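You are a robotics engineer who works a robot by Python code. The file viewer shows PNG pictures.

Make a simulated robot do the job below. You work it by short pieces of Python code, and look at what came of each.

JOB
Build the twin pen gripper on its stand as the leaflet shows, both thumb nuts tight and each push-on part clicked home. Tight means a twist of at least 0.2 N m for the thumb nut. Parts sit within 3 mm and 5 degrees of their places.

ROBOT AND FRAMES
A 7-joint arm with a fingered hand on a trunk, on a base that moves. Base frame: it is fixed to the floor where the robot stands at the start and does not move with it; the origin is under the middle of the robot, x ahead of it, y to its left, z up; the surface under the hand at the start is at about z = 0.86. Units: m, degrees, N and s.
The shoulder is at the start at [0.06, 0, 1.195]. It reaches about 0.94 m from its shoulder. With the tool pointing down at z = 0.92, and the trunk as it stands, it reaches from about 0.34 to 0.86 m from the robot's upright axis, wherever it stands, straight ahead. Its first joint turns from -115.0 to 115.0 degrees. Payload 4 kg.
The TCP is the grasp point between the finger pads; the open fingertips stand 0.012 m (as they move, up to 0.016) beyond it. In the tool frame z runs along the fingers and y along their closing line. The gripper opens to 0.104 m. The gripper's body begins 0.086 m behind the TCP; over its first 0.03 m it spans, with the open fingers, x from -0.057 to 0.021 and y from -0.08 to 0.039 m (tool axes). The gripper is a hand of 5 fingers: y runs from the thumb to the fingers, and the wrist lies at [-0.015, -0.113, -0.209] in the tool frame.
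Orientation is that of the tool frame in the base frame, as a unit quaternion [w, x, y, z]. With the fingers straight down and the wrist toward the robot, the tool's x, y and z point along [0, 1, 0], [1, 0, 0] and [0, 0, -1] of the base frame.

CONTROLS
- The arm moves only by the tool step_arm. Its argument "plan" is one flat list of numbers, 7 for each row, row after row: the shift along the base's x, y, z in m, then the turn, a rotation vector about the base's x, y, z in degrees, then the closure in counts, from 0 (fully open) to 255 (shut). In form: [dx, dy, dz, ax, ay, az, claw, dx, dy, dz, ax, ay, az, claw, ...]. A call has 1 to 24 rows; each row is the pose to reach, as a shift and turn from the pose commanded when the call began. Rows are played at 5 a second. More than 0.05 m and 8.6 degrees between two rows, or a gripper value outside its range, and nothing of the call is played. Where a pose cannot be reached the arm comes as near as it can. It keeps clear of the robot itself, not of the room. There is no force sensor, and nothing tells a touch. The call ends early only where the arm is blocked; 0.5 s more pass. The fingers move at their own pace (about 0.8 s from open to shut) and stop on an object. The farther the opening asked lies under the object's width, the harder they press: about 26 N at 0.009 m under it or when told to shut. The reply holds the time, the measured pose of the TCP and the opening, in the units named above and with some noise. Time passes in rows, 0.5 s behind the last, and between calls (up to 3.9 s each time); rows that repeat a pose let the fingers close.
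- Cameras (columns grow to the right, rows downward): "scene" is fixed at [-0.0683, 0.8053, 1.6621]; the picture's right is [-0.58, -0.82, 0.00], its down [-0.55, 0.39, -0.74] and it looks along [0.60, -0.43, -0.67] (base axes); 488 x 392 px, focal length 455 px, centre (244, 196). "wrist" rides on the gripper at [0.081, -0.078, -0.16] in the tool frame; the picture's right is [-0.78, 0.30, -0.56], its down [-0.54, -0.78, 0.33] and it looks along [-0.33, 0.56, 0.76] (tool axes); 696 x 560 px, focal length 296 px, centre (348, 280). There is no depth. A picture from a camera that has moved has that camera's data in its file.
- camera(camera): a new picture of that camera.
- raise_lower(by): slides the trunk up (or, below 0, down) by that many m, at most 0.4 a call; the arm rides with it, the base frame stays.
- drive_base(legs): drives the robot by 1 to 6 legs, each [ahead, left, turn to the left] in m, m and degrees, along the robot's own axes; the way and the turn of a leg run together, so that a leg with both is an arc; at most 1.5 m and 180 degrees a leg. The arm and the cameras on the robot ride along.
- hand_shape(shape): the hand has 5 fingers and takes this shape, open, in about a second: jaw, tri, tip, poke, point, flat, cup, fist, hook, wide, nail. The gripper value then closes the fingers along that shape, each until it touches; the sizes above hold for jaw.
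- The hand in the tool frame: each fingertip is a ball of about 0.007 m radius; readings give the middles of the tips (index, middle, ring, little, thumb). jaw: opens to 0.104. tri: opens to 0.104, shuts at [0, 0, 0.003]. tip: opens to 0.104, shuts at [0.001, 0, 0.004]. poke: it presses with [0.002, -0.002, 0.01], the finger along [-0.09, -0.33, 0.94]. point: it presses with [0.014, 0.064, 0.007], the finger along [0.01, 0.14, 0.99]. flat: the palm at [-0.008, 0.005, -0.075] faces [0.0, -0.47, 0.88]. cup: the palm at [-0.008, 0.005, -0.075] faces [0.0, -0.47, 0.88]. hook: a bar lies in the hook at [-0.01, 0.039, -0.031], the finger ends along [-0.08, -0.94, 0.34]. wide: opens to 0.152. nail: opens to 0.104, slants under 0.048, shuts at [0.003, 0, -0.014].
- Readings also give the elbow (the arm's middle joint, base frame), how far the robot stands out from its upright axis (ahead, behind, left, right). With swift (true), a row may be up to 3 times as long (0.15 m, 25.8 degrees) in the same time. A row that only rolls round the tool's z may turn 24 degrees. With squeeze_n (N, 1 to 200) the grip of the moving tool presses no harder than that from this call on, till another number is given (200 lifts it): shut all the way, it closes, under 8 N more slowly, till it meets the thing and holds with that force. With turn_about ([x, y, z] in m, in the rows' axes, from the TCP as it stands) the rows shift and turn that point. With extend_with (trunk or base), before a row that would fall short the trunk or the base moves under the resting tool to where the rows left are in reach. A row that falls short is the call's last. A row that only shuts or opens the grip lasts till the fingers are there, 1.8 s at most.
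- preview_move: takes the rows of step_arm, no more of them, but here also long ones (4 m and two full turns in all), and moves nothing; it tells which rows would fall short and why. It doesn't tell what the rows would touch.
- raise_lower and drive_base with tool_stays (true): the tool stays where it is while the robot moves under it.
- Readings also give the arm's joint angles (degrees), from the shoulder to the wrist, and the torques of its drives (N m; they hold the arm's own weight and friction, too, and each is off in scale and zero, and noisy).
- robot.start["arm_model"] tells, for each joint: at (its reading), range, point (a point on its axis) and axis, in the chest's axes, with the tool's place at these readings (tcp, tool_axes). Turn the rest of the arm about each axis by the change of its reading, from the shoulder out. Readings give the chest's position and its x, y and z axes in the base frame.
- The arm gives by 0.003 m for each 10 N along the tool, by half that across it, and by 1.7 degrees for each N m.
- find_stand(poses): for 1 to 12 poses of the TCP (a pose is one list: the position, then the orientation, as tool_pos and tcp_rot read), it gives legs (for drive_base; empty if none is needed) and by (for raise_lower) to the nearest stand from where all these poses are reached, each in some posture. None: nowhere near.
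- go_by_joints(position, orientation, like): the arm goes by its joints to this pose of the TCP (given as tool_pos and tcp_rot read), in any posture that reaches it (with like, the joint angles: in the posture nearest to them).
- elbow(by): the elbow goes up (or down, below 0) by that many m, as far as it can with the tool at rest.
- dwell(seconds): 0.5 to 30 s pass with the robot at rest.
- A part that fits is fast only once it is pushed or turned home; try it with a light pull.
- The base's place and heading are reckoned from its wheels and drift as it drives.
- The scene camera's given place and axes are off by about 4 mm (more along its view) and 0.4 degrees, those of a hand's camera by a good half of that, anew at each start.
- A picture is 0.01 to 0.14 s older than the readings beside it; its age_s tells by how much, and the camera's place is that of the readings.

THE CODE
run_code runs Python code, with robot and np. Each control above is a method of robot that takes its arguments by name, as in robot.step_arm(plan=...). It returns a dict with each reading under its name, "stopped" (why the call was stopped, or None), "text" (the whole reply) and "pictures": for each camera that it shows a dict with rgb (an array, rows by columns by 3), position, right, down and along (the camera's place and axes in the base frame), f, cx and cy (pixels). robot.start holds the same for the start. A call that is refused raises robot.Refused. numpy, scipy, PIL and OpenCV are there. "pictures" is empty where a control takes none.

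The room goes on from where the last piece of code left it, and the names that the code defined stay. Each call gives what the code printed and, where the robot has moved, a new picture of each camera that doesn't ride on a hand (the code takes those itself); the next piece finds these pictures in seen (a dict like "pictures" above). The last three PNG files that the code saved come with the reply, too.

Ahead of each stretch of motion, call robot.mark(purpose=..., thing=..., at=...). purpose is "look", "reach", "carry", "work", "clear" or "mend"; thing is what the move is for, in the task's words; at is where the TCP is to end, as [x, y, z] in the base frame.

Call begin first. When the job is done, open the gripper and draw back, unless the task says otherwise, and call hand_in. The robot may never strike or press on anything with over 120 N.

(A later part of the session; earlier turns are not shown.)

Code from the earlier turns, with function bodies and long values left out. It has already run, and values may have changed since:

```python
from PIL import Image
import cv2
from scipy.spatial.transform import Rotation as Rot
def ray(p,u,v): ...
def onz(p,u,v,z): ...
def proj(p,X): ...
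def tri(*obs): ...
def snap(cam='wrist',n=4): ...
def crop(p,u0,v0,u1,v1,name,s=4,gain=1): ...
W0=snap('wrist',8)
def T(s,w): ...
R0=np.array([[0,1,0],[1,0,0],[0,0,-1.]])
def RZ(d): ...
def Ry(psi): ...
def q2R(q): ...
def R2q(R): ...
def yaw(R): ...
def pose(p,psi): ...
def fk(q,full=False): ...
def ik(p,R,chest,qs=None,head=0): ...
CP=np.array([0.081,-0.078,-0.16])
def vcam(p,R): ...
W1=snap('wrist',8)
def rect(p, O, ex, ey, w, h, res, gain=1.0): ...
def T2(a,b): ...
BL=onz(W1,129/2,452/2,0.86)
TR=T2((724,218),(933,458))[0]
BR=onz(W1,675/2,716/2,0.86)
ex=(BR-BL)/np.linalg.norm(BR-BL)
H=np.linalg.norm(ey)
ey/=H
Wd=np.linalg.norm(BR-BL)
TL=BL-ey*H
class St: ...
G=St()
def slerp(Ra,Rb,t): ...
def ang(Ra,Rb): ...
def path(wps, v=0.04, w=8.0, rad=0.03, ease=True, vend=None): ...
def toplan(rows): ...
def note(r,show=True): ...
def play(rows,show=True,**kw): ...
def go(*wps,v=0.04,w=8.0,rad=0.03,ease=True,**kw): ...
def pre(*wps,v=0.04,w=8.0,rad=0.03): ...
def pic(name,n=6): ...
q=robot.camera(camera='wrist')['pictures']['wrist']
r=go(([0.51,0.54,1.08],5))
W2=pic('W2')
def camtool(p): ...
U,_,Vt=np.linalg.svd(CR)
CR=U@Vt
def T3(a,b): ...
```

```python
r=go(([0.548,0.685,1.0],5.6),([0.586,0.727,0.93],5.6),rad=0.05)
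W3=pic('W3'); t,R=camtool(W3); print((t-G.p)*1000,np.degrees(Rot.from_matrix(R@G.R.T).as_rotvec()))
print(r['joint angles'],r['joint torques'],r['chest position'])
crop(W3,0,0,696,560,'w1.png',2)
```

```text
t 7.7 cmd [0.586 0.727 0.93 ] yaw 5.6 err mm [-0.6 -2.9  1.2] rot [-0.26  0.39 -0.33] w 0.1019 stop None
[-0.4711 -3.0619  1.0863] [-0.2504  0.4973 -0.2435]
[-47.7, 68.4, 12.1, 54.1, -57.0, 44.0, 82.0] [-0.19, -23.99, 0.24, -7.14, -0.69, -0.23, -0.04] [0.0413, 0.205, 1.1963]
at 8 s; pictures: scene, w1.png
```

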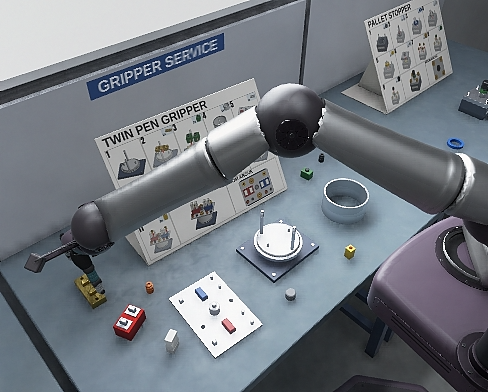

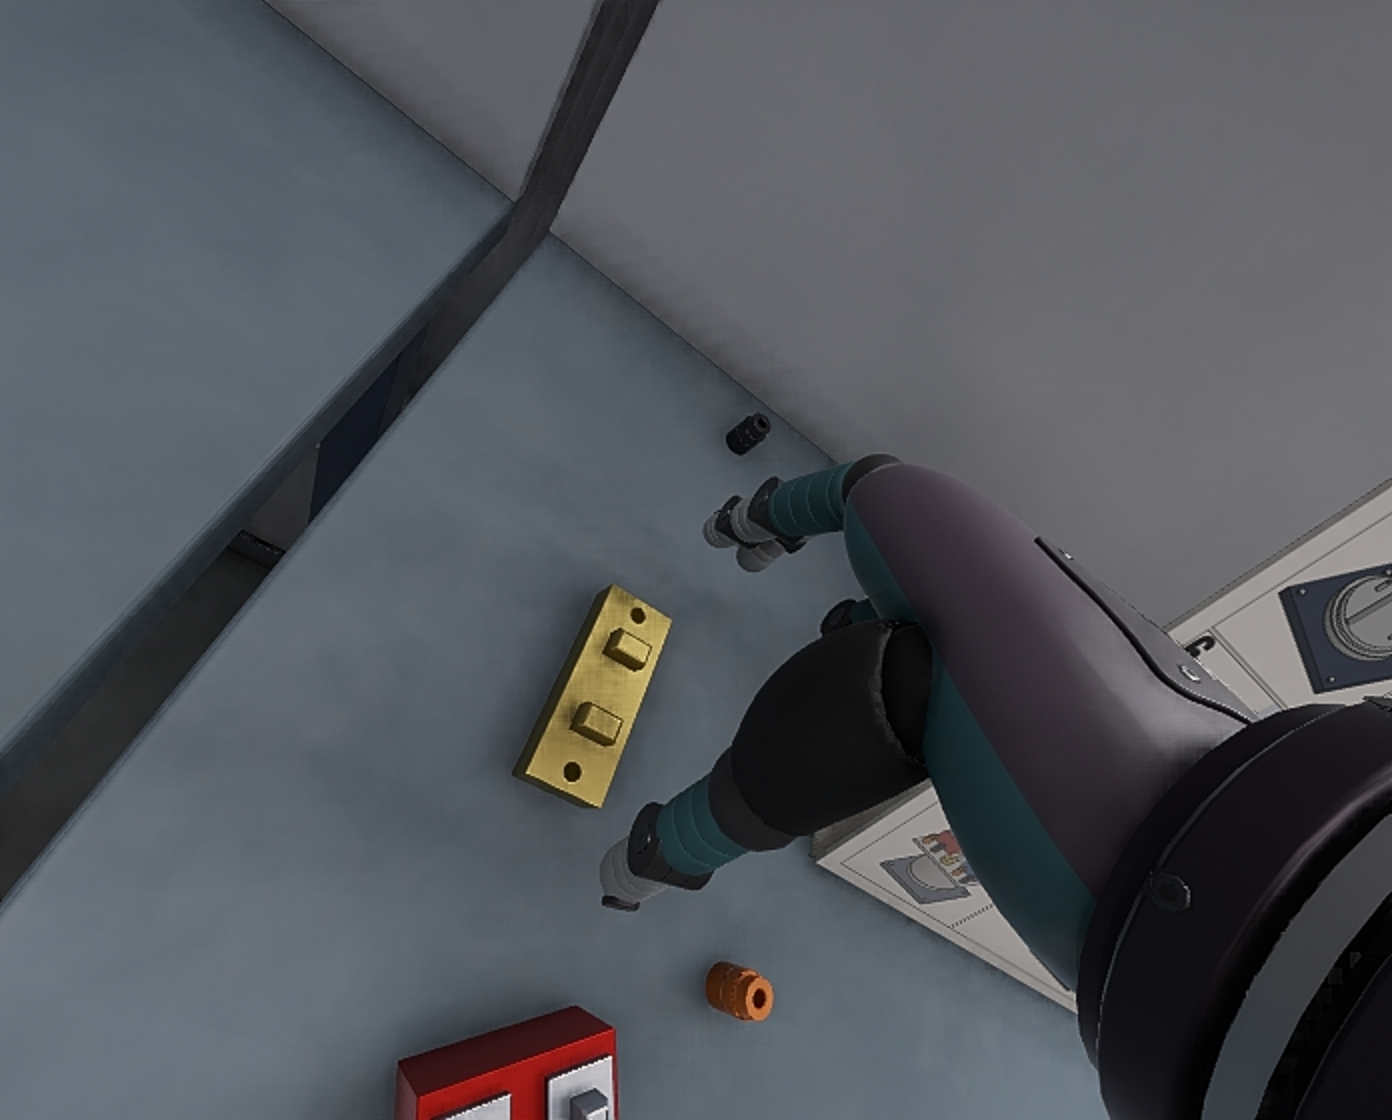

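```python
q=robot.camera(camera='wrist')['pictures']['wrist']; print(q['position']-W3['position'],q['along']-W3['along'],q['age_s'],W3['age_s'])
from scipy.ndimage import map_coordinates,gaussian_filter
# ---- models in mm, object frame. prims: ('box',cx,cy,z0,z1,sx,sy) ('cyl',cx,cy,z0,z1,r) ('circ',cx,cy,z,r) ('rect',cx,cy,z,sx,sy); optional last dict: n, skip
def edges(prims,c):
    X=[];Tn=[];V=[];Ln=[];ID=[]
    def line(a,b,vis,n,k):
        a=np.array(a,float);b=np.array(b,float);t=(0.08+0.84*(np.arange(n)+.5)/n)[:,None]
        X.append(a+(b-a)*t);L=np.linalg.norm(b-a)+1e-9;Tn.append(np.tile((b-a)/L,(n,1)));V.append(np.full(n,vis));Ln.append(np.full(n,L/n));ID.append(np.full(n,k))
    def circ(cx,cy,z,r,n,k,front=False):
        a=(np.arange(n)+.5)*2*np.pi/n;N=np.stack([np.cos(a),np.sin(a),0*a],1);P=N*r+[cx,cy,z]
        X.append(P);Tn.append(np.stack([-N[:,1],N[:,0],0*a],1));V.append((((c-P)*N).sum(1)>0) if front else np.ones(n,bool));Ln.append(np.full(n,2*np.pi*r/n));ID.append(np.full(n,k))
    for k,pr in enumerate(prims):
        o=pr[-1] if isinstance(pr[-1],dict) else {}; m=o.get('n',1); sk=o.get('skip','')
        if pr[0] in('box','rect'):
            if pr[0]=='box': _,cx,cy,z0,z1,sx,sy=pr[:7]
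            else: _,cx,cy,z1,sx,sy=pr[:6]
            Cn=[(cx-sx/2,cy-sy/2),(cx+sx/2,cy-sy/2),(cx+sx/2,cy+sy/2),(cx-sx/2,cy+sy/2)]
            fv=[c[1]<cy-sy/2,c[0]>cx+sx/2,c[1]>cy+sy/2,c[0]<cx-sx/2]
            for i in range(4):
                a,b=Cn[i],Cn[(i+1)%4]
                if 't' not in sk: line((*a,z1),(*b,z1),not('f' in sk and fv[i]) and not('r' in sk and not fv[i]),int(12*m),k)
                if pr[0]=='box':
                    if 'b' not in sk: line((*a,z0),(*b,z0),fv[i],int(12*m),k)
                    if 's' not in sk: line((*a,z0),(*a,z1),(fv[i]!=fv[i-1]) or (fv[i] and 'f' not in sk),8,k)
        elif pr[0]=='circ': circ(*pr[1:5],int(32*m),k)
        elif pr[0]=='cyl':
            _,cx,cy,z0,z1,rr=pr[:6]
            if 't' not in sk: circ(cx,cy,z1,rr,int(32*m),k)
            if 'b' not in sk: circ(cx,cy,z0,rr,int(32*m),k,True)
            if 's' not in sk:
                d=np.hypot(c[0]-cx,c[1]-cy);th=np.arctan2(c[1]-cy,c[0]-cx);al=np.arccos(min(rr/d,1))
                for s_ in(1,-1):
                    a=(cx+rr*np.cos(th+s_*al),cy+rr*np.sin(th+s_*al)); line((*a,z0),(*a,z1),d>rr*1.05,10,k)
    return np.vstack(X),np.vstack(Tn),np.concatenate(V),np.concatenate(Ln),np.concatenate(ID)
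def occluded(prims,X,c,e=0.25):
    D=c-X;D=D/np.linalg.norm(D,axis=1)[:,None];D=np.where(abs(D)<1e-9,1e-9,D);oc=np.zeros(len(X),bool)
    for pr in prims:
        o=pr[-1] if isinstance(pr[-1],dict) else {}
        if pr[0] not in('box','cyl') or o.get('hollow'): continue
        z0,z1=pr[3]+e,pr[4]-e; ta=(z0-X[:,2])/D[:,2];tb=(z1-X[:,2])/D[:,2];lo=np.maximum(np.minimum(ta,tb),0);hi=np.maximum(ta,tb)
        if pr[0]=='box':
            for j,(cc,s_) in enumerate([(pr[1],pr[5]),(pr[2],pr[6])]):
                ta=(cc-s_/2+e-X[:,j])/D[:,j];tb=(cc+s_/2-e-X[:,j])/D[:,j];lo=np.maximum(lo,np.minimum(ta,tb));hi=np.minimum(hi,np.maximum(ta,tb))
        else:
            P=X[:,:2]-[pr[1],pr[2]];A=(D[:,:2]**2).sum(1);B=(P*D[:,:2]).sum(1);Cq=(P**2).sum(1)-(pr[5]-e)**2;dd=B*B-A*Cq;sq=np.sqrt(np.maximum(dd,0))
            lo=np.maximum(lo,(-B-sq)/A);hi=np.where(dd>0,np.minimum(hi,(-B+sq)/A),-1)
        oc|=hi>lo
    return oc
PR={}; SIG={}; MU={}   # parameters, prior widths, prior means
def setp(n,v,s=None): PR[n]=np.atleast_1d(np.array(v,float)); MU[n]=PR[n].copy(); SIG[n]=np.ones(len(PR[n]))*(50 if s is None else np.array(s,float))
setp('he',[0]*6,[2.5]*3+[0.3]*3); setp('pp',[0,0,0],[0.3,0.3,0.3])
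def rv(d): return Rot.from_rotvec(np.radians(d)).as_matrix()
def toolpose(n,P=PR):
    p=G.pics[n]
    if 'tp' not in p: p['tp']=camtool(p)
    t,R=p['tp']; e=P.get('e_'+n,np.zeros(6)); return t*1000+e[:3],rv(e[3:])@R
def camof(n,P=PR):
    if n[0]=='S':
        p=G.pics[n]; M=np.stack([p['right'],p['down'],p['along']],1); e=P['sc']; return p['position']*1000+e[:3],rv(e[3:])@M,p['f'],p['cx'],p['cy']
    t,R=toolpose(n,P); he=P['he']; return t+R@(CP*1000+he[:3]),R@rv(he[3:])@CR,295.8+P['pp'][2],348+P['pp'][0],280+P['pp'][1]
def cpic(n):
    c,M,f,cx,cy=camof(n); return dict(rgb=G.pics[n]['rgb'],position=c/1000,right=M[:,0],down=M[:,1],along=M[:,2],f=f,cx=cx,cy=cy)
def prj(cam,X):
    c,M,f,cx,cy=cam; Y=(X-c)@M; return Y[...,:2]/Y[...,2:]*f+[cx,cy]
def objpose(pn,n,P=PR):
    v=P[pn]; R=RZ(v[3])
    if len(v)>4: R=rv([v[4],v[5],0])@R
    if pn.startswith('h_'):   # held: given in the hand's upright frame (x along the pinch, y = tool x, z up)
        t,Rt=toolpose(n,P); A=Rt@R0.T; return t+A@v[:3],A@R
    return v[:3],R
MOD={}
def oproj(ob,P,full=False):
    n,mn,pn=ob[:3]; cam=camof(n,P); t,R=objpose(pn,n,P); prims=MOD[mn](P); c=R.T@(cam[0]-t)
    X,Tn,V,Ln,ID=edges(prims,c); uv=prj(cam,X@R.T+t)
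    if not full: return uv
    tg=(prj(cam,(X+Tn*0.1)@R.T+t)-uv)*10; sp=np.linalg.norm(tg,axis=1); tg/=sp[:,None]+1e-9
    V=V&~occluded(prims,X,c); h,w=G.pics[n]['rgb'].shape[:2]
    V&=(uv[:,0]>4)&(uv[:,0]<w-4)&(uv[:,1]>4)&(uv[:,1]<h-4)
    mk=G.pics[n].get('mask')
    if mk is not None: V&=~mk[np.clip(uv[:,1],0,h-1).astype(int),np.clip(uv[:,0],0,w-1).astype(int)]
    o=ob[3] if len(ob)>3 else {}
    if 'only' in o: V&=np.isin(ID,o['only'])
    if 'drop' in o: V&=~np.isin(ID,o['drop'])
    for poly in o.get('not',[]): V&=np.array([cv2.pointPolygonTest(np.array(poly,np.float32),(float(a),float(b)),False)<0 for a,b in uv])
    return uv,tg,V,np.minimum(sp*Ln/2,1),ID
def assoc(ob,rad):
    uv,tg,V,wt,ID=oproj(ob,PR,True); p=G.pics[ob[0]]
    if 'g' not in p: p['g']=gaussian_filter(p['rgb'].astype(np.float32),(0.55,0.55,0))
    I=np.where(V)[0]; nr=np.stack([-tg[I,1],tg[I,0]],1); s=np.arange(-rad-.75,rad+.76,0.25)
    pr=0
    for dt in(-0.7,0,0.7):
        Q=uv[I,None]+nr[:,None]*s[None,:,None]+tg[I,None]*dt-0.5
        pr=pr+np.stack([map_coordinates(p['g'][...,k],[Q[...,1],Q[...,0]],order=1,mode='nearest') for k in range(3)],-1)/3
    g=np.linalg.norm(pr[:,4:]-pr[:,:-4],axis=2); s=s[2:-2]
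    pk=(g[:,1:-1]>=g[:,:-2])&(g[:,1:-1]>=g[:,2:]); sc=pk*np.sqrt(g[:,1:-1])*np.exp(-0.5*(s[1:-1]/(rad*0.8))**2); j=sc.argmax(1)+1; a=np.arange(len(I))
    gm=g[a,j]; ok=(sc.max(1)>0)&(gm>5) if len(I) else np.zeros(0,bool)
    ww=np.maximum(g-0.7*gm[:,None],0)*(abs(s[None]-s[j][:,None])<0.8); d=(ww*s).sum(1)/(ww.sum(1)+1e-9)
    return I[ok],(uv[I]+nr*d[:,None])[ok],nr[ok],(np.sqrt(wt[I])*np.minimum(gm/25,1))[ok]
def fit(obs,free,rads=(3,2,1.5,1.2),pts=(),show=True,s0=0.35):
    # free: names; pts: (pic,pose,fn(P)->xyz in the object,u,v)
    sl={};k=0
    for n in free: sl[n]=slice(k,k+len(PR[n]));k+=len(PR[n])
    def unp(x):
        P=dict(PR)
        for n in free: P[n]=x[sl[n]]
        return P
    for rad in rads:
        A=[assoc(ob,rad) for ob in obs]; x=np.concatenate([PR[n] for n in free]); mu=np.concatenate([MU[n] for n in free]); sg=np.concatenate([SIG[n] for n in free])
        def one(i,P):
            if i<len(obs):
                I,tg,nr,w=A[i]; return ((oproj(obs[i],P)[I]-tg)*nr).sum(1)
            n,pn,fn,u,v=pts[i-len(obs)]; t,R=objpose(pn,n,P); return prj(camof(n,P),R@np.array(fn(P) if callable(fn) else fn,float)+t)-[u,v]
        items=list(obs)+list(pts)
        for it in range(4):
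            P=unp(x);H=np.diag(1/sg**2);b=(x-mu)/sg**2;RS=[]
            for i,ob in enumerate(items):
                r0=one(i,P); RS.append(r0); w=(A[i][3]/s0)**2/(1+(r0/(0.3*rad))**2)*0.3 if i<len(obs) else np.ones(2)/0.4**2
                J=np.zeros((len(r0),k))
                for n in free:
                    if n.startswith('e_') and n!='e_'+ob[0]: continue
                    if n.startswith(('p_','h_')) and n!=(ob[2] if i<len(obs) else ob[1]): continue
                    if n.startswith('d_') and i<len(obs) and n[2:] not in ob[1]: continue
                    for j in range(sl[n].start,sl[n].stop):
                        if sg[j]<2e-3: continue
                        y=x.copy();y[j]+=0.01;J[:,j]=(one(i,unp(y))-r0)/0.01
                H+=J.T@(J*w[:,None]);b+=J.T@(r0*w)
            dx=np.linalg.solve(H,b);x=x-dx
            if abs(dx).max()<0.01: break
        PR.update({n:x[sl[n]].copy() for n in free})
    sd=np.sqrt(np.diag(np.linalg.inv(H)))
    if show:
        for n in free: print(n,PR[n].round(2),'+-',sd[sl[n]].round(2))
        print([(ob[0],ob[1],len(r_),round(float(np.median(abs(r_))),2) if len(r_) else None) for ob,r_ in zip(items,RS)])
    return {n:sd[sl[n]] for n in free}
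def over(obs,name='o.png',size=700,mar=14,gain=1.3,box=None,both=True):
    tiles=[]
    for n in dict.fromkeys(o[0] for o in obs):
        L=[oproj(o,PR,True) for o in obs if o[0]==n]; U=np.vstack([l[0][l[2]] for l in L]); c=(U.min(0)+U.max(0))/2; h=(U.max(0)-U.min(0)).max()/2+mar
        if box: c=np.array(box[:2]);h=box[2]
        s=size/(2*h); M=np.array([[s,0,(-(c[0]-h)+0.5)*s-0.5],[0,s,(-(c[1]-h)+0.5)*s-0.5]])
        im=np.clip(cv2.warpAffine(G.pics[n]['rgb'],M,(size,size),flags=cv2.INTER_CUBIC)*float(gain),0,255).astype(np.uint8)
        cv2.putText(im,'%s u0=%.1f v0=%.1f s=%.2f'%(n,c[0]-h,c[1]-h,s),(4,16),0,0.5,(255,255,0),1)
        if both and len(set(o[0] for o in obs))==1: tiles.append(im.copy())
        for uv,tg,V,_,ID in L:
            for a in ((uv[V]-(c-h))*s-0.5): cv2.circle(im,(int(a[0]*8),int(a[1]*8)),11,(255,0,255),-1,cv2.LINE_AA,3)
        tiles.append(im)
    if len(tiles)>2:
        nc=2 if len(tiles)==4 else 3
        while len(tiles)%nc: tiles.append(tiles[0]*0)
        im=np.vstack([np.hstack(tiles[i:i+nc]) for i in range(0,len(tiles),nc)])
    else: im=np.hstack(tiles)
    Image.fromarray(im).save(name)
def noisy(n,st=0.6,sr=0.1): setp('e_'+n,[0]*6,[st]*3+[sr]*3)
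setp('d_brass',[82,30,13,34,16,8,14,6,3],[2,2,3,1,2,2,2,2,1])
def m_brass(P):
    L,W,H,hx,bx,bl,bw,bh,hr=P['d_brass']
    return [('box',0,0,0,H,L,W,dict(n=2)),('circ',hx,0,H,hr),('circ',-hx,0,H,hr),('box',bx,0,H,H+bh,bl,bw,dict(n=.5)),('box',-bx,0,H,H+bh,bl,bw,dict(n=.5))]
MOD['brass']=m_brass
setp('p_brass',[586.5,727,863,5.6],[10,10,5,5])
for n in['W1','W2','W3']: noisy(n)
H_=lambda P:P['d_brass'][2]
pts=[('W2','p_brass',lambda P:[P['d_brass'][3],0,H_(P)],90+76.5,180+23.3),('W2','p_brass',lambda P:[-P['d_brass'][3],0,H_(P)],90+37.2,180+63.3),('W3','p_brass',lambda P:[P['d_brass'][3],0,H_(P)],637/2,615/2),('W3','p_brass',lambda P:[-P['d_brass'][3],0,H_(P)],572/2,771/2)]
fit([],['p_brass','e_W2','e_W3'],rads=(1,),pts=pts)
ob=[('W2','brass','p_brass'),('W3','brass','p_brass')]
fit(ob,['p_brass','d_brass','e_W2','e_W3','he'],pts=pts)
over(ob)
```

```text
[0. 0. 0.] [0. 0. 0.] 0.038 0.038
p_brass [587.48 726.95 863.46   5.61] +- [0.64 0.53 1.13 0.31]
e_W2 [ 0.37 -0.02  0.2   0.02 -0.05 -0.02] +- [0.51 0.54 0.58 0.09 0.09 0.09]
e_W3 [-0.37  0.02 -0.21  0.    0.01 -0.01] +- [0.51 0.54 0.58 0.1  0.1  0.1 ]
[('W2', 'p_brass', 2, 0.17), ('W2', 'p_brass', 2, 0.11), ('W3', 'p_brass', 2, 0.11), ('W3', 'p_brass', 2, 0.08)]
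p_brass [587.53 727.9  863.03   5.48] +- [2.66 2.62 2.47 0.25]
d_brass [81.44 31.22 15.81 33.78 15.91  7.5  15.82  9.01  3.33] +- [0.38 0.17 0.36 0.18 0.11 0.18 0.22 0.26 0.09]
e_W2 [ 0.09  0.2   0.27  0.04 -0.02 -0.  ] +- [0.55 0.57 0.57 0.1  0.1  0.09]
e_W3 [-0.09 -0.2  -0.27 -0.02 -0.01  0.  ] +- [0.55 0.57 0.56 0.1  0.1  0.09]
he [-0.02 -0.08  0.03 -0.24  0.18  0.  ] +- [2.43 2.43 2.25 0.18 0.19 0.22]
[('W2', 'brass', 344, 0.13), ('W3', 'brass', 333, 0.13), ('W2', 'p_brass', 2, 0.07), ('W2', 'p_brass', 2, 0.17), ('W3', 'p_brass', 2, 0.37), ('W3', 'p_brass', 2, 0.25)]
at 8 s; pictures: o.png
```

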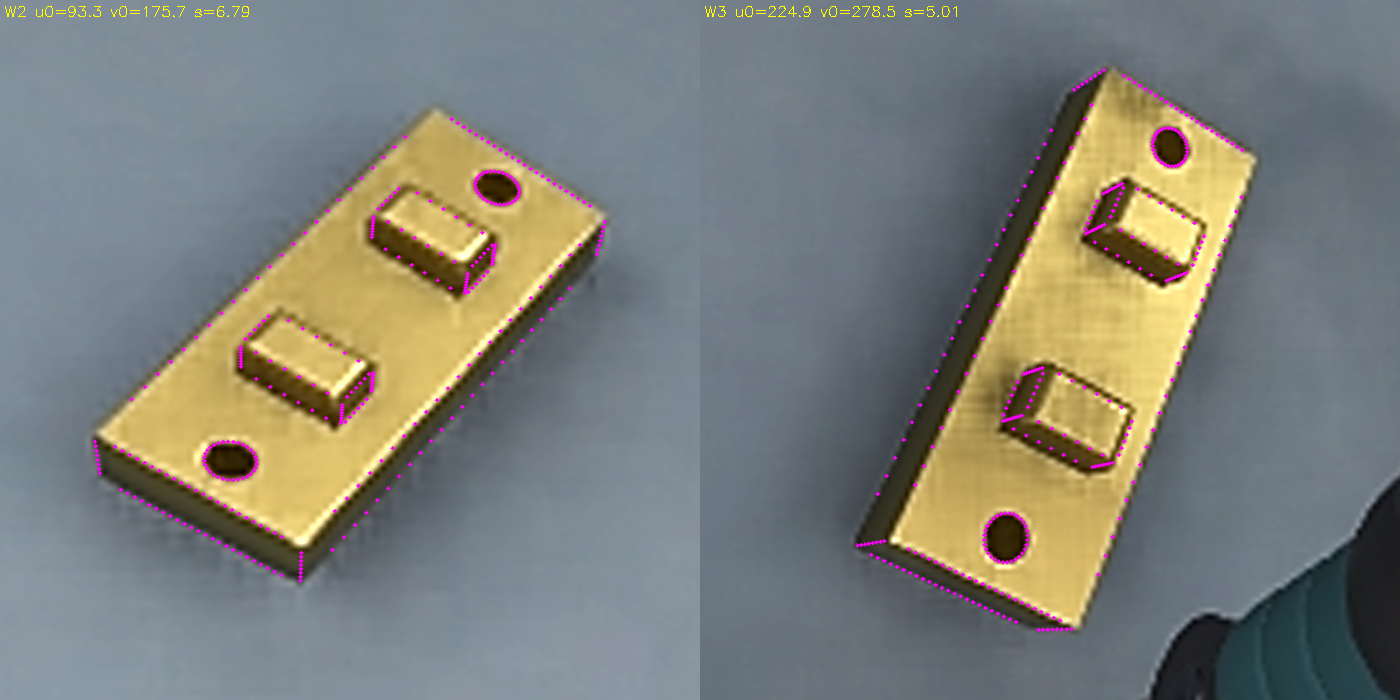

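```python
r=go(([0.588,0.730,0.877],5.7),v=0.025)
print(r['joint torques'])
r=play([(G.p,G.R,110)]); print(r['fingertips'],r['joint torques'])
W4=pic('W4'); t,R=camtool(W4); print((t-G.p)*1000,np.degrees(Rot.from_matrix(R@G.R.T).as_rotvec()))
crop(W4,220,210,460,480,'w1.png',4,1.3)
```

```text
t 9.0 cmd [0.588 0.73  0.877] yaw 5.7 err mm [-1.1 -2.2 -0.4] rot [-0.26  0.39 -0.43] w 0.1019 stop None
[-0.13, -24.29, 0.02, -7.28, -0.63, -0.18, -0.02]
t 10.4 cmd [0.588 0.73  0.877] yaw 5.7 err mm [-1.1 -2.1 -0.5] rot [-0.1   0.4  -0.59] w 0.0762 stop None
[[0.0091, 0.0438, 0.0043], [-0.0091, 0.0451, 0.0034], [-0.0255, -0.0067, -0.0622], [-0.0361, -0.0085, -0.0679], [-0.0002, -0.0454, 0.0032]] [0.35, -25.03, 0.29, -7.15, -0.6, -0.09, -0.09]
[-1.2033 -1.6811 -0.6241] [-0.1806  0.5795 -0.4223]
at 10 s; pictures: scene, w1.png
```

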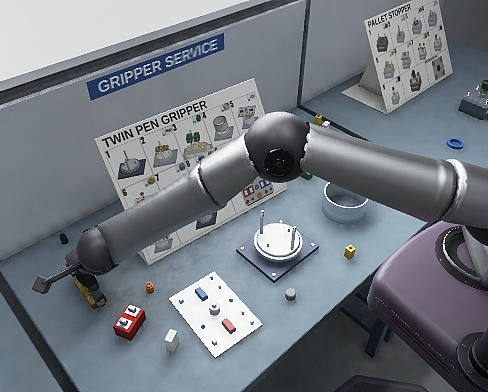

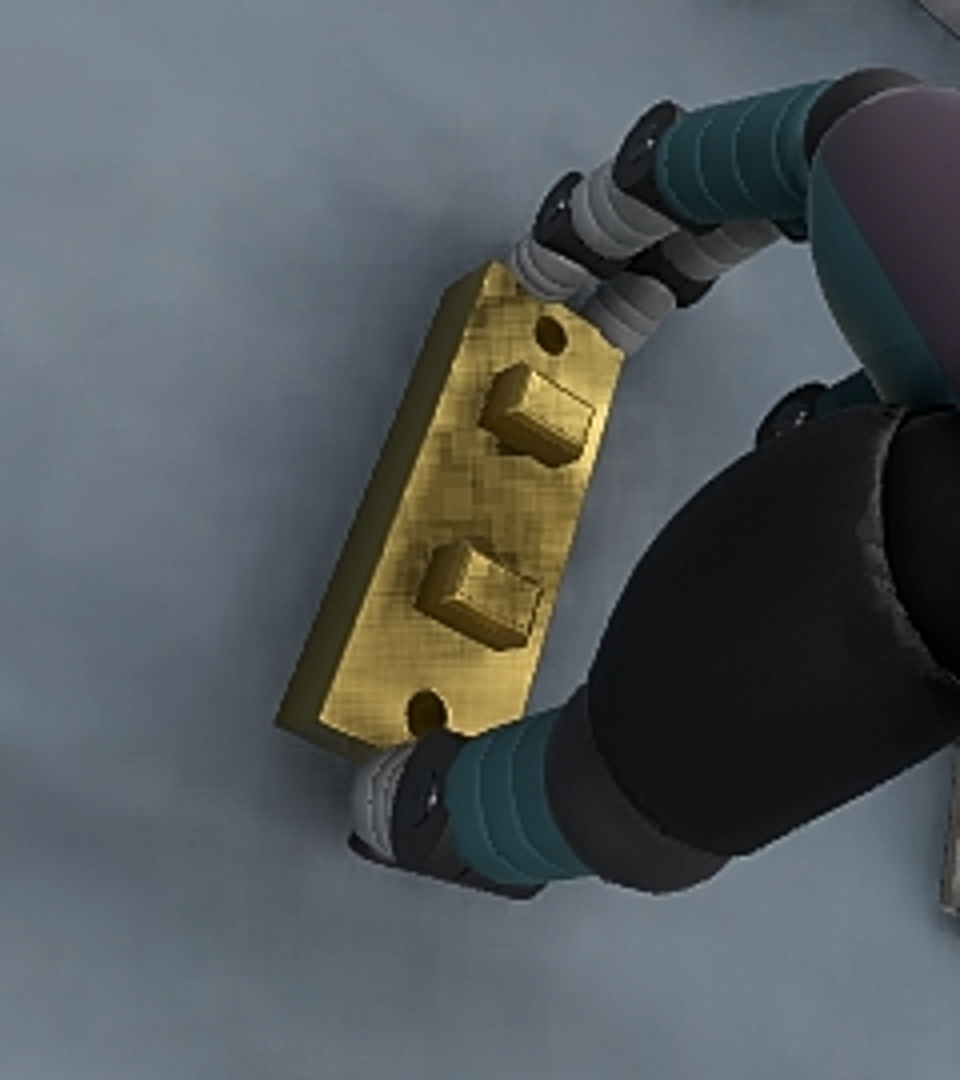

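```python
def held_from(pn,hn,n,s=[5,5,5,5,1.5,1.5]):
    t,Rt=toolpose(n);A=Rt@R0.T;tp,R=objpose(pn,n);Rl=A.T@R;yw=np.degrees(np.arctan2(Rl[1,0],Rl[0,0]));tl=np.degrees(Rot.from_matrix(Rl@RZ(-yw)).as_rotvec())
    setp(hn,[*(A.T@(tp-t)),yw,tl[0],tl[1]],s); print(hn,PR[hn].round(2))
def fingers(n,show=False,ex=0):
    # rough mask of thumb and fingers from the fingertip readings
    p=G.pics[n];t,R=toolpose(n);cam=camof(n);F=np.array(p['r']['fingertips'])*1000;m=np.zeros(p['rgb'].shape[:2],np.uint8)
    def cap(a,b,r0,r1):
        for s in np.linspace(0,1,14):
            X=t+R@(np.array(a)+(np.array(b)-a)*s);u=prj(cam,X);d=(X-cam[0])@cam[1][:,2]
            cv2.circle(m,(int(u[0]),int(u[1])),int((r0+(r1-r0)*s+ex)*cam[2]/d),1,-1)
    cap(F[4],[-3,-52+(F[4][1]+45)*0.2,-60],8.5,13)
    for i in(0,1):
        if F[i][2]>-25: cap(F[i]+[0,2,-3],[F[i][0],F[i][1]*0.55+28,-38],6,10)
    p['mask']=m>0
noisy('W4'); held_from('p_brass','h_brass','W4')
G.pics['W4']['mask']=np.zeros((560,696),bool)
nt=[[(305,400),(325,391),(340,392),(370,380),(370,440),(305,440)],[(345,268),(349,283),(362,287),(377,301),(400,280),(360,250)]]
ob4=('W4','brass','h_brass',{'not':nt})
fit([ob4],['h_brass'])
# stand: origin at the centre of the disc's top, x toward the leaflet, y to the left
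setp('d_stand',[51,64,31,60,4,41,41,16,0,10,2.8,48,54,4,34,4.2],[3,3,4,4,.5,2,2,2,2,3,.5,3,3,2,1,1])
def m_stand(P):
    sx,sy,dz,sh,sr,fx,nx,fy,ny,ph,pr,r1,r2,st,py,scr=P['d_stand']
    L=[('circ',a*sx,b*sy,-dz,scr) for a in(1,-1) for b in(1,-1)]
    L+=[('cyl',fx,fy,0,sh,sr,dict(skip='t')),('cyl',-nx,ny,0,sh,sr,dict(skip='t')),('cyl',0,py,0,ph,pr,dict(skip='t')),('cyl',0,-py,0,ph,pr,dict(skip='t'))]
    L+=[('circ',fx,fy,sh,sr-.7),('circ',-nx,ny,sh,sr-.7),('circ',0,py,ph,pr-.7),('circ',0,-py,ph,pr-.7)]
    L+=[('cyl',0,0,-st,0,r1,dict(n=3,skip='s')),('cyl',0,0,-st-6,-st,r2,dict(n=3,skip='sb'))]
    return L
MOD['stand']=m_stand
setp('p_stand',[452,327,902,7.3],[10,10,8,5]); setp('e_W0',[0]*6,[8,8,.6,.1,.1,1])
D=lambda P:P['d_stand']
fFL=lambda P:[D(P)[0],D(P)[1],-D(P)[2]];fFR=lambda P:[D(P)[0],-D(P)[1],-D(P)[2]];fNL=lambda P:[-D(P)[0],D(P)[1],-D(P)[2]];fNR=lambda P:[-D(P)[0],-D(P)[1],-D(P)[2]]
fSF=lambda P:[D(P)[5],D(P)[7],D(P)[3]];fSN=lambda P:[-D(P)[6],D(P)[8],D(P)[3]];fPL=lambda P:[0,D(P)[14],D(P)[9]];fPR=lambda P:[0,-D(P)[14],D(P)[9]]
sp=[(n,'p_stand',f,u/2,v/2) for n,f,(u,v) in [('W0',fSF,(112.3,475.7)),('W0',fSN,(21.7,645.4)),('W0',fNR,(203,740)),('W0',fFR,(299,586)),('W0',fFL,(58.6,493.4)),('W0',fPL,(36.6,570)),('W0',fPR,(193.4,622.3)),('W1',fSF,(456.6,742)),('W1',fSN,(422.3,917)),('W1',fNR,(484.9,932.9)),('W1',fFR,(536.6,771.7)),('W1',fFL,(355,715.4)),('W1',fNL,(266.5,892)),('W1',fPL,(373.7,809.4)),('W1',fPR,(486.3,837.4)),('W2',fSF,(826,932)),('W2',fNL,(617,1069)),('W2',fPL,(720,984)),('W2',fPR,(807,1013))]]
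fr=['p_stand','d_stand','e_W0','e_W1','e_W2']
fit([],fr,rads=(1,),pts=sp,show=False)
obS=[(n,'stand','p_stand') for n in('W0','W1','W2')]
fit(obS,fr,rads=(4,3,2,1.5,1.2),pts=sp,show=False)
fit(obS+ob+[ob4],fr+['he','p_brass','d_brass','e_W3','h_brass'],rads=(1.5,1.2))
over(obS+[ob4],size=620,gain=1.05)
```

```text
h_brass [  0.83  -0.45 -13.34   0.2    0.12  -0.59]
h_brass [ -0.42   0.44 -14.01   1.07   0.26  -0.73] +- [0.25 0.2  0.36 0.19 0.36 0.33]
[('W4', 'brass', 240, 0.15)]
p_stand [452.71 328.4  898.95   7.15] +- [2.32 2.33 2.62 0.17]
d_stand [51.14 64.16 25.5  70.57  3.72 38.94 42.43 16.07 -0.01 11.28  2.66 47.72 55.67  5.68 34.15  3.74] +- [0.24 0.29 0.39 0.47 0.05 0.21 0.21 0.18 0.17 0.42 0.09 0.2  0.23 0.22 0.19 0.08]
e_W0 [-2.12 -2.16  0.08  0.02  0.01  0.12] +- [1.16 1.43 0.51 0.09 0.08 0.15]
e_W1 [ 0.19  0.19  0.03  0.02 -0.03 -0.01] +- [0.54 0.57 0.47 0.09 0.08 0.09]
e_W2 [-0.08  0.09  0.27  0.02  0.01 -0.01] +- [0.41 0.54 0.46 0.09 0.08 0.08]
he [-0.01  0.02 -0.43 -0.17  0.23  0.14] +- [2.11 2.13 2.   0.1  0.09 0.15]
p_brass [587.26 727.67 862.88   5.33] +- [2.24 2.23 2.2  0.18]
d_brass [81.49 31.21 15.9  33.85 15.91  7.62 15.77  8.97  3.36] +- [0.35 0.16 0.3  0.17 0.1  0.14 0.17 0.2  0.07]
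e_W3 [-0.1  -0.28 -0.36 -0.03 -0.01  0.  ] +- [0.54 0.56 0.54 0.1  0.1  0.09]
h_brass [ -0.71   0.36 -13.86   0.91   0.25  -0.58] +- [2.17 2.18 2.09 0.26 0.45 0.4 ]
[('W0', 'stand', 558, 0.15), ('W1', 'stand', 609, 0.16), ('W2', 'stand', 498, 0.22), ('W2', 'brass', 344, 0.14), ('W3', 'brass', 333, 0.12), ('W4', 'brass', 244, 0.14)]
at 10 s; pictures: o.png
```

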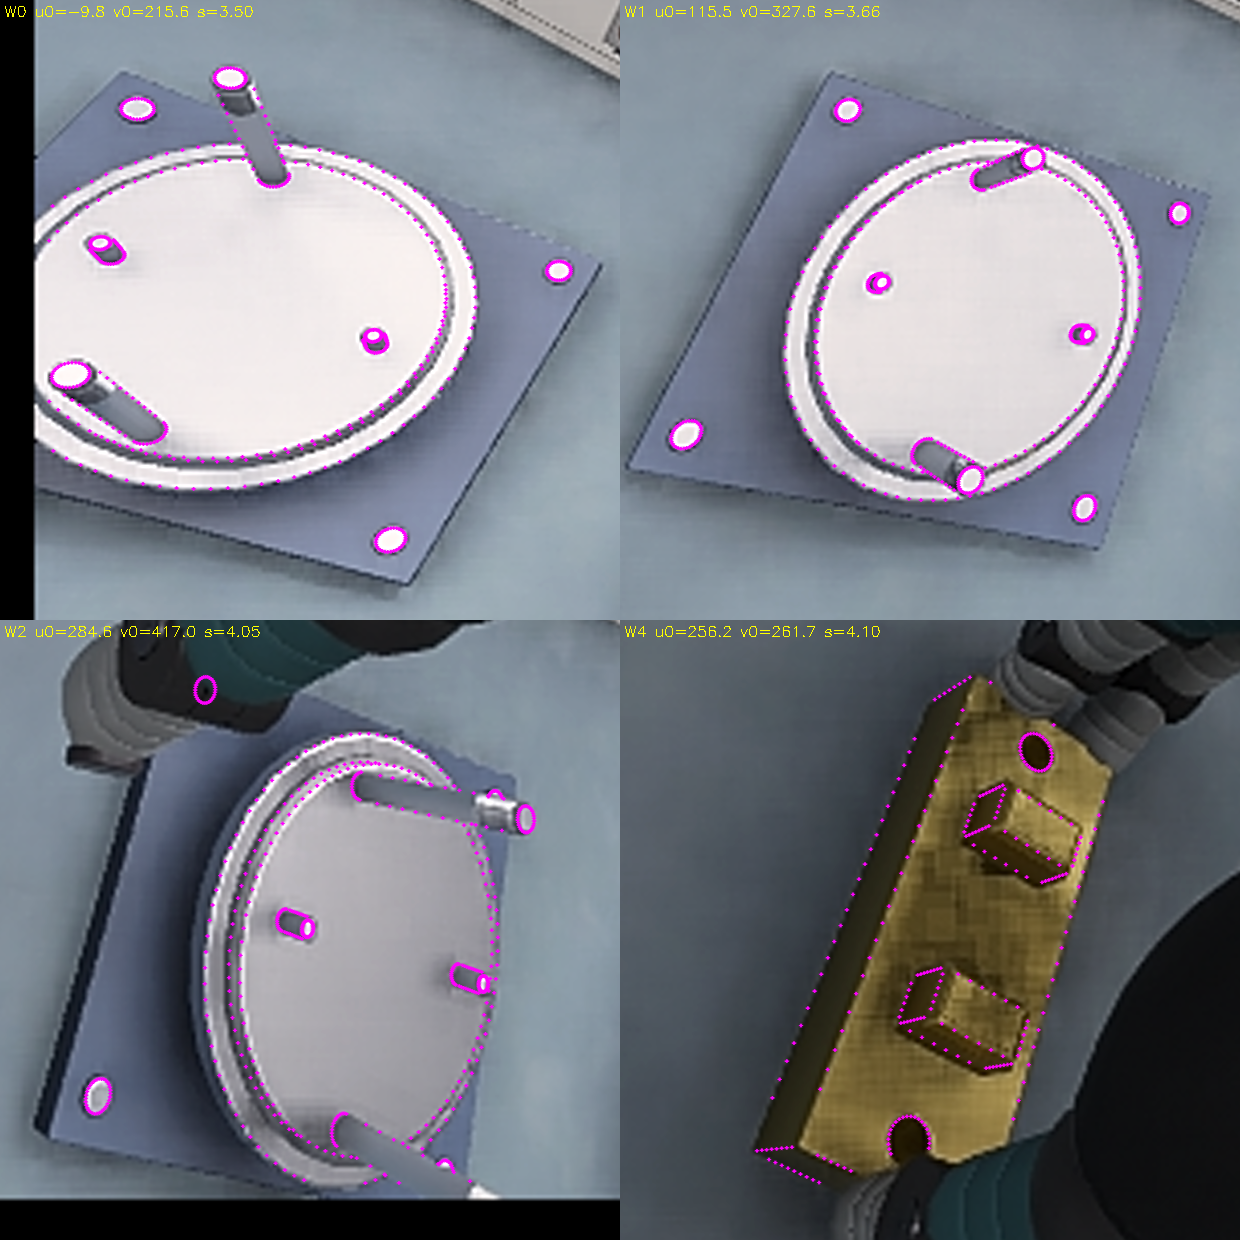

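```python
robot.mark(purpose='mend',thing='brass manifold',at=[0.588,0.73,0.877])
r=robot.hand_shape(shape='jaw'); G.claw=0; note(r)
r=play([(G.p,G.R,95)]); print(r['fingertips'],r['joint torques'])
W5=pic('W5'); t,R=camtool(W5); print((t-G.p)*1000,np.degrees(Rot.from_matrix(R@G.R.T).as_rotvec()))
noisy('W5'); ob5=('W5','brass','h_brass',{'not':nt}); fit([ob5],['h_brass'],rads=(4,3,2,1.5,1.2))
over([ob5],box=(360,330,100))
```

```text
t 11.3 cmd [0.588 0.73  0.877] yaw 5.7 err mm [-0.8 -2.2 -0.7] rot [-0.26  0.39 -0.43] w 0.0978 stop None
t 12.9 cmd [0.588 0.73  0.877] yaw 5.7 err mm [-1.1 -2.2 -0.5] rot [-0.26  0.39 -0.43] w 0.0732 stop None
[[0.006, 0.0478, 0.0037], [-0.0118, 0.0485, 0.0039], [-0.0267, 0.0409, 0.0003], [-0.0432, 0.0431, -0.0127], [-0.0001, -0.0434, 0.0025]] [0.41, -24.82, 0.41, -7.38, -0.61, -0.14, -0.09]
[-1.2836 -1.7091 -0.6009] [-0.198   0.5789 -0.4082]
h_brass [  2.18  -0.25 -14.08   0.8    0.3   -2.39] +- [0.33 0.25 0.47 0.25 0.35 0.5 ]
[('W5', 'brass', 222, 0.16)]
at 13 s; pictures: scene, o.png
```

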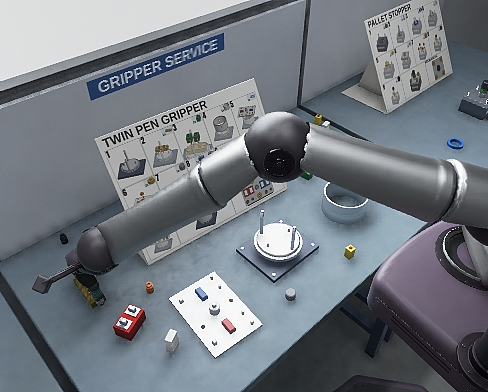

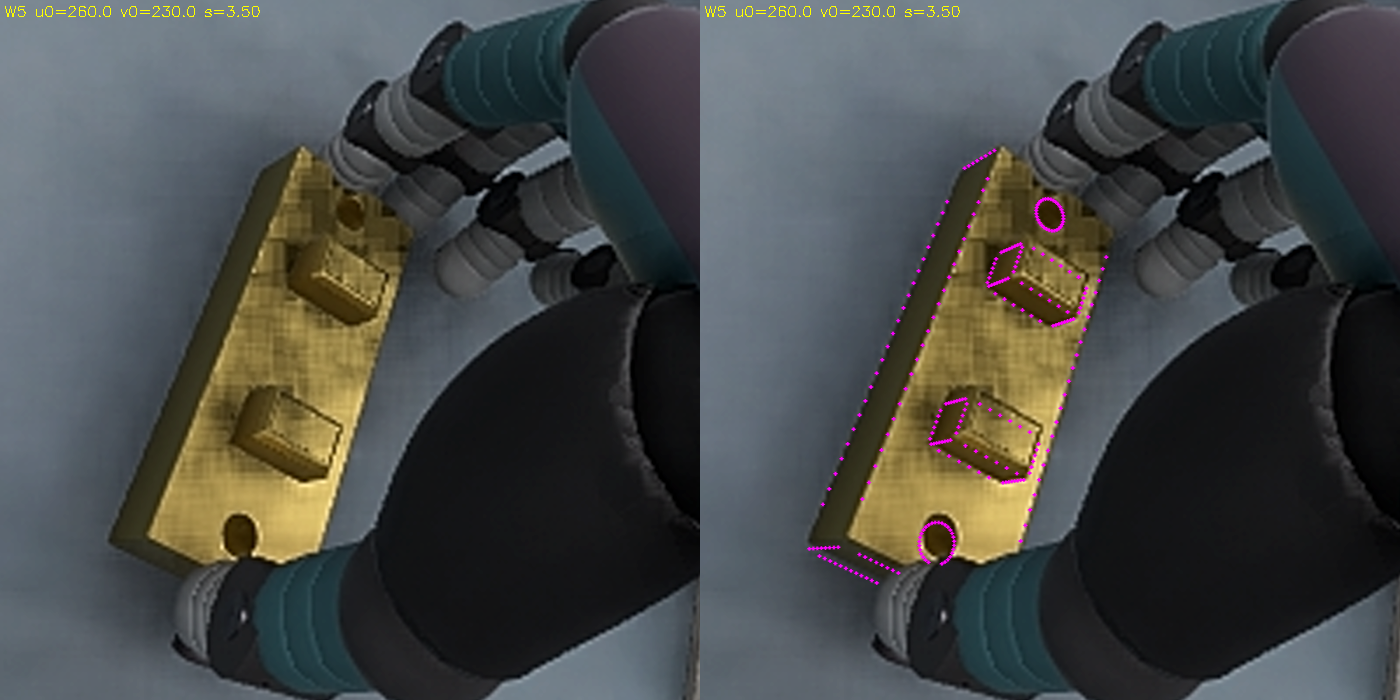

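```python
def refit(obs,pn,offs,axes=(0,1),rads=(2,1.5,1.2),free=None):
    # try several starts and keep the best fit
    best=None;v0=PR[pn].copy()
    import itertools
    for o in itertools.product(offs,repeat=len(axes)):
        PR[pn]=v0.copy();PR[pn][list(axes)]+=o; sc=0
        for ob_ in obs:
            I,tg,nr,w=assoc(ob_,1.5); d=((oproj(ob_,PR)[I]-tg)*nr).sum(1); sc+=(w*np.exp(-0.5*(d/0.7)**2)).sum()
        if best is None or sc>best[0]: best=(sc,PR[pn].copy())
    PR[pn]=best[1]; return fit(obs,free or [pn],rads=rads)
PR['h_brass']=np.array([2,0,-13.9,0.8,0.25,-0.58]); refit([ob5],'h_brass',np.arange(-3,3.1,1))
def aim(hn,t,yw,tilt=True):
    # true tool pose (m) that brings the held part to t (mm), yaw yw, upright
    v=PR[hn];Rl=(rv([v[4],v[5],0]) if tilt and len(v)>4 else np.eye(3))@RZ(v[3]);A=RZ(yw)@Rl.T
    return (np.array(t)-A@v[:3])/1000,A@R0
def toward(pn,xyz): t,R=objpose(pn,None); return t+R@np.array(xyz,float)
p,R=aim('h_brass',toward('p_stand',[0,0,24]),PR['p_stand'][3]-90,False); print(p,yaw(R))
robot.mark(purpose='carry',thing='brass manifold',at=[float(p[0]),float(p[1]),0.913])
wps=[([0.586,0.728,0.94],5.7),([0.465,0.40,1.01],-72),([p[0],p[1]+0.003,0.99],R),(p,R)]
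pre(*wps)
r=go(*wps,rad=0.04); print(r['fingertips'],r['joint angles'],r['joint torques'])
def shot(n,show=True,st=0.3,sr=0.06):
    p=pic(n); noisy(n,st,sr); t,R=camtool(p); G.tp=t;G.tR=R
    if show: print(n,'tcp',(t*1000).round(2),'off',((t-G.p)*1000).round(2),np.degrees(Rot.from_matrix(R@G.R.T).as_rotvec()).round(2))
    return p
W6=shot('W6'); crop(W6,170,180,490,500,'w1.png',4,1.1)
```

```text
h_brass [  2.82  -0.25 -14.11  -0.04   0.33  -0.56] +- [0.24 0.2  0.35 0.19 0.35 0.34]
[('W5', 'brass', 266, 0.13)]
[0.4526 0.3312 0.9371] -82.8171163229486
16 every row is in reach
fingertips at the last pose, as now bent (base frame): [[0.463, 0.282, 0.934], [0.446, 0.279, 0.934], [0.43, 0.285, 0.938], [0.414, 0.281, 0.951], [0.446, 0.371, 0.935]]
t 16.6 cmd [0.4526 0.3312 0.9371] yaw -82.8 err mm [-0.6 -4.   0.2] rot [-0.14  0.34 -0.3 ] w 0.0633 stop None
[[0.0051, 0.0394, 0.0036], [-0.0114, 0.0391, 0.0044], [-0.027, 0.0399, -0.0005], [-0.0432, 0.0417, -0.0121], [0.0009, -0.0412, 0.0024]] [-41.0, 42.1, -5.7, 109.6, -35.3, 54.0, 146.5] [0.0, -15.35, -1.46, -3.36, -0.52, 0.61, -0.02]
W6 tcp [449.96 328.93 937.36] off [-2.65 -2.3   0.3 ] [ 0.05  0.27 -0.24]
at 17 s; pictures: scene, w1.png
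```

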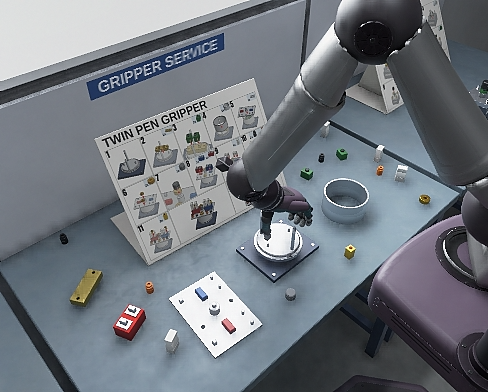

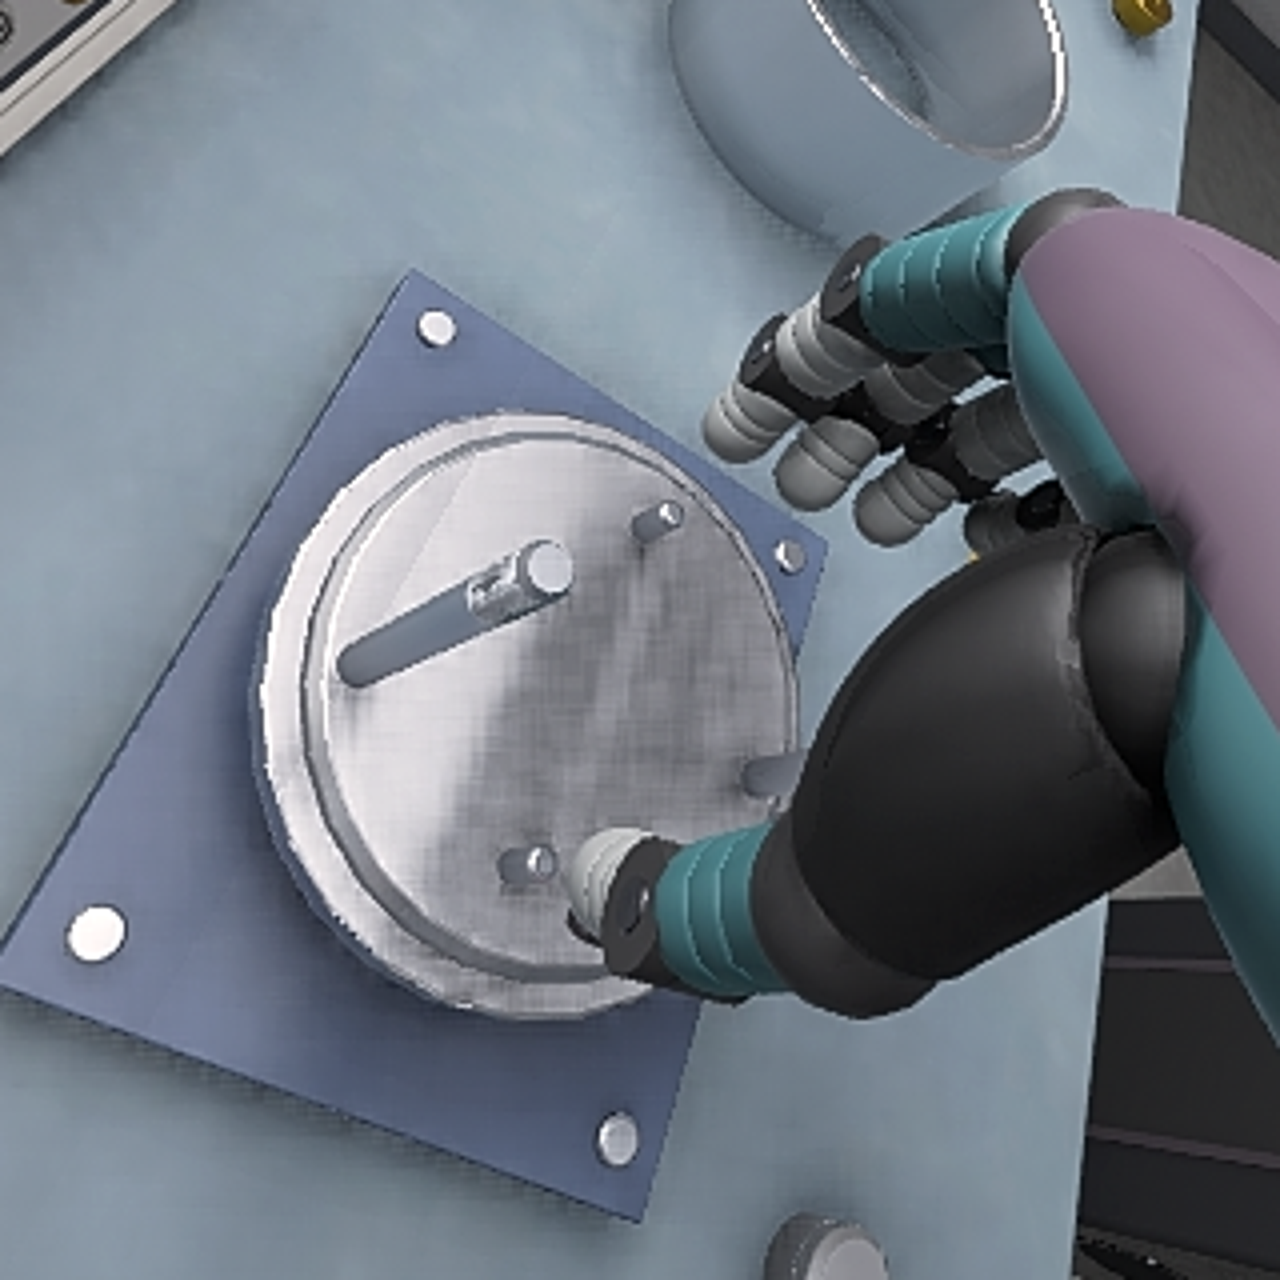

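```python
S1=snap('scene',10)
crop(S1,55,255,165,355,'s1.png',11)
for l in G.log[-4:]: print(l['r']['time_s'],l['r']['joint angles'],l['r']['joint torques'])
ob6=('W6','stand','p_stand',{'not':[[(308,390),(330,382),(364,383),(375,345),(410,318),(470,300),(470,450),(340,432),(312,412)]]})
sp6=[('W6','p_stand',f,170+u/4,180+v/4) for f,(u,v) in [(fFL,(96,933)),(fFR,(436,328)),(fNR,(790,555)),(fNL,(617,1140)),(fSF,(548,568)),(fPR,(668,514)),(fPL,(539,861))]]
for n in['W1','W2','W3']: noisy(n,0.3,0.06)
fr=['p_stand','d_stand','e_W0','e_W1','e_W2','he','p_brass','d_brass','e_W3','e_W6']
fit(obS+ob,fr,rads=(1.2,),pts=sp6,show=False)
fit(obS+ob+[ob6],fr,rads=(2,1.5,1.2))
over([ob6],gain=1.0)
```

```text
10.4 [-49.0, 75.1, 10.0, 49.9, -57.6, 41.4, 84.3] [0.35, -25.03, 0.29, -7.15, -0.6, -0.09, -0.09]
11.3 [-49.0, 75.1, 9.9, 49.9, -57.6, 41.4, 84.3] [0.17, -25.18, 0.01, -6.81, -0.67, -0.19, -0.03]
12.9 [-49.0, 75.1, 10.0, 49.9, -57.6, 41.4, 84.2] [0.41, -24.82, 0.41, -7.38, -0.61, -0.14, -0.09]
16.6 [-41.0, 42.1, -5.7, 109.6, -35.3, 54.0, 146.5] [0.0, -15.35, -1.46, -3.36, -0.52, 0.61, -0.02]
p_stand [452.17 332.68 898.58   7.16] +- [0.4  0.37 2.24 0.11]
d_stand [51.18 64.25 25.5  70.83  3.73 38.86 42.55 15.97 -0.07 11.33  2.68 47.74 55.67  5.94 34.17  3.79] +- [0.12 0.14 0.23 0.3  0.04 0.12 0.13 0.11 0.15 0.29 0.07 0.09 0.11 0.16 0.12 0.05]
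e_W0 [-2.27 -2.32 -0.07 -0.02  0.03  0.07] +- [0.81 0.74 0.46 0.08 0.08 0.11]
e_W1 [ 0.01  0.04 -0.02  0.01 -0.   -0.01] +- [0.28 0.27 0.27 0.05 0.05 0.05]
e_W2 [-0.03  0.07  0.13  0.01  0.01 -0.01] +- [0.22 0.27 0.24 0.05 0.05 0.05]
he [ 4.07 -1.06 -0.31 -0.27  0.28  0.08] +- [0.48 0.52 2.16 0.07 0.06 0.1 ]
p_brass [586.31 732.1  863.     5.39] +- [0.57 0.5  2.24 0.14]
d_brass [81.54 31.27 15.84 33.86 15.91  7.55 15.85  9.03  3.34] +- [0.25 0.13 0.36 0.15 0.1  0.18 0.21 0.25 0.09]
e_W3 [-0.02 -0.09 -0.11 -0.01  0.    0.  ] +- [0.28 0.29 0.28 0.06 0.06 0.06]
e_W6 [ 0.04 -0.02  0.03 -0.04 -0.01  0.01] +- [0.3  0.3  0.27 0.05 0.05 0.05]
[('W0', 'stand', 557, 0.16), ('W1', 'stand', 610, 0.15), ('W2', 'stand', 496, 0.21), ('W2', 'brass', 345, 0.12), ('W3', 'brass', 334, 0.13), ('W6', 'stand', 513, 0.2)]
at 17 s; pictures: s1.png, o.png
```

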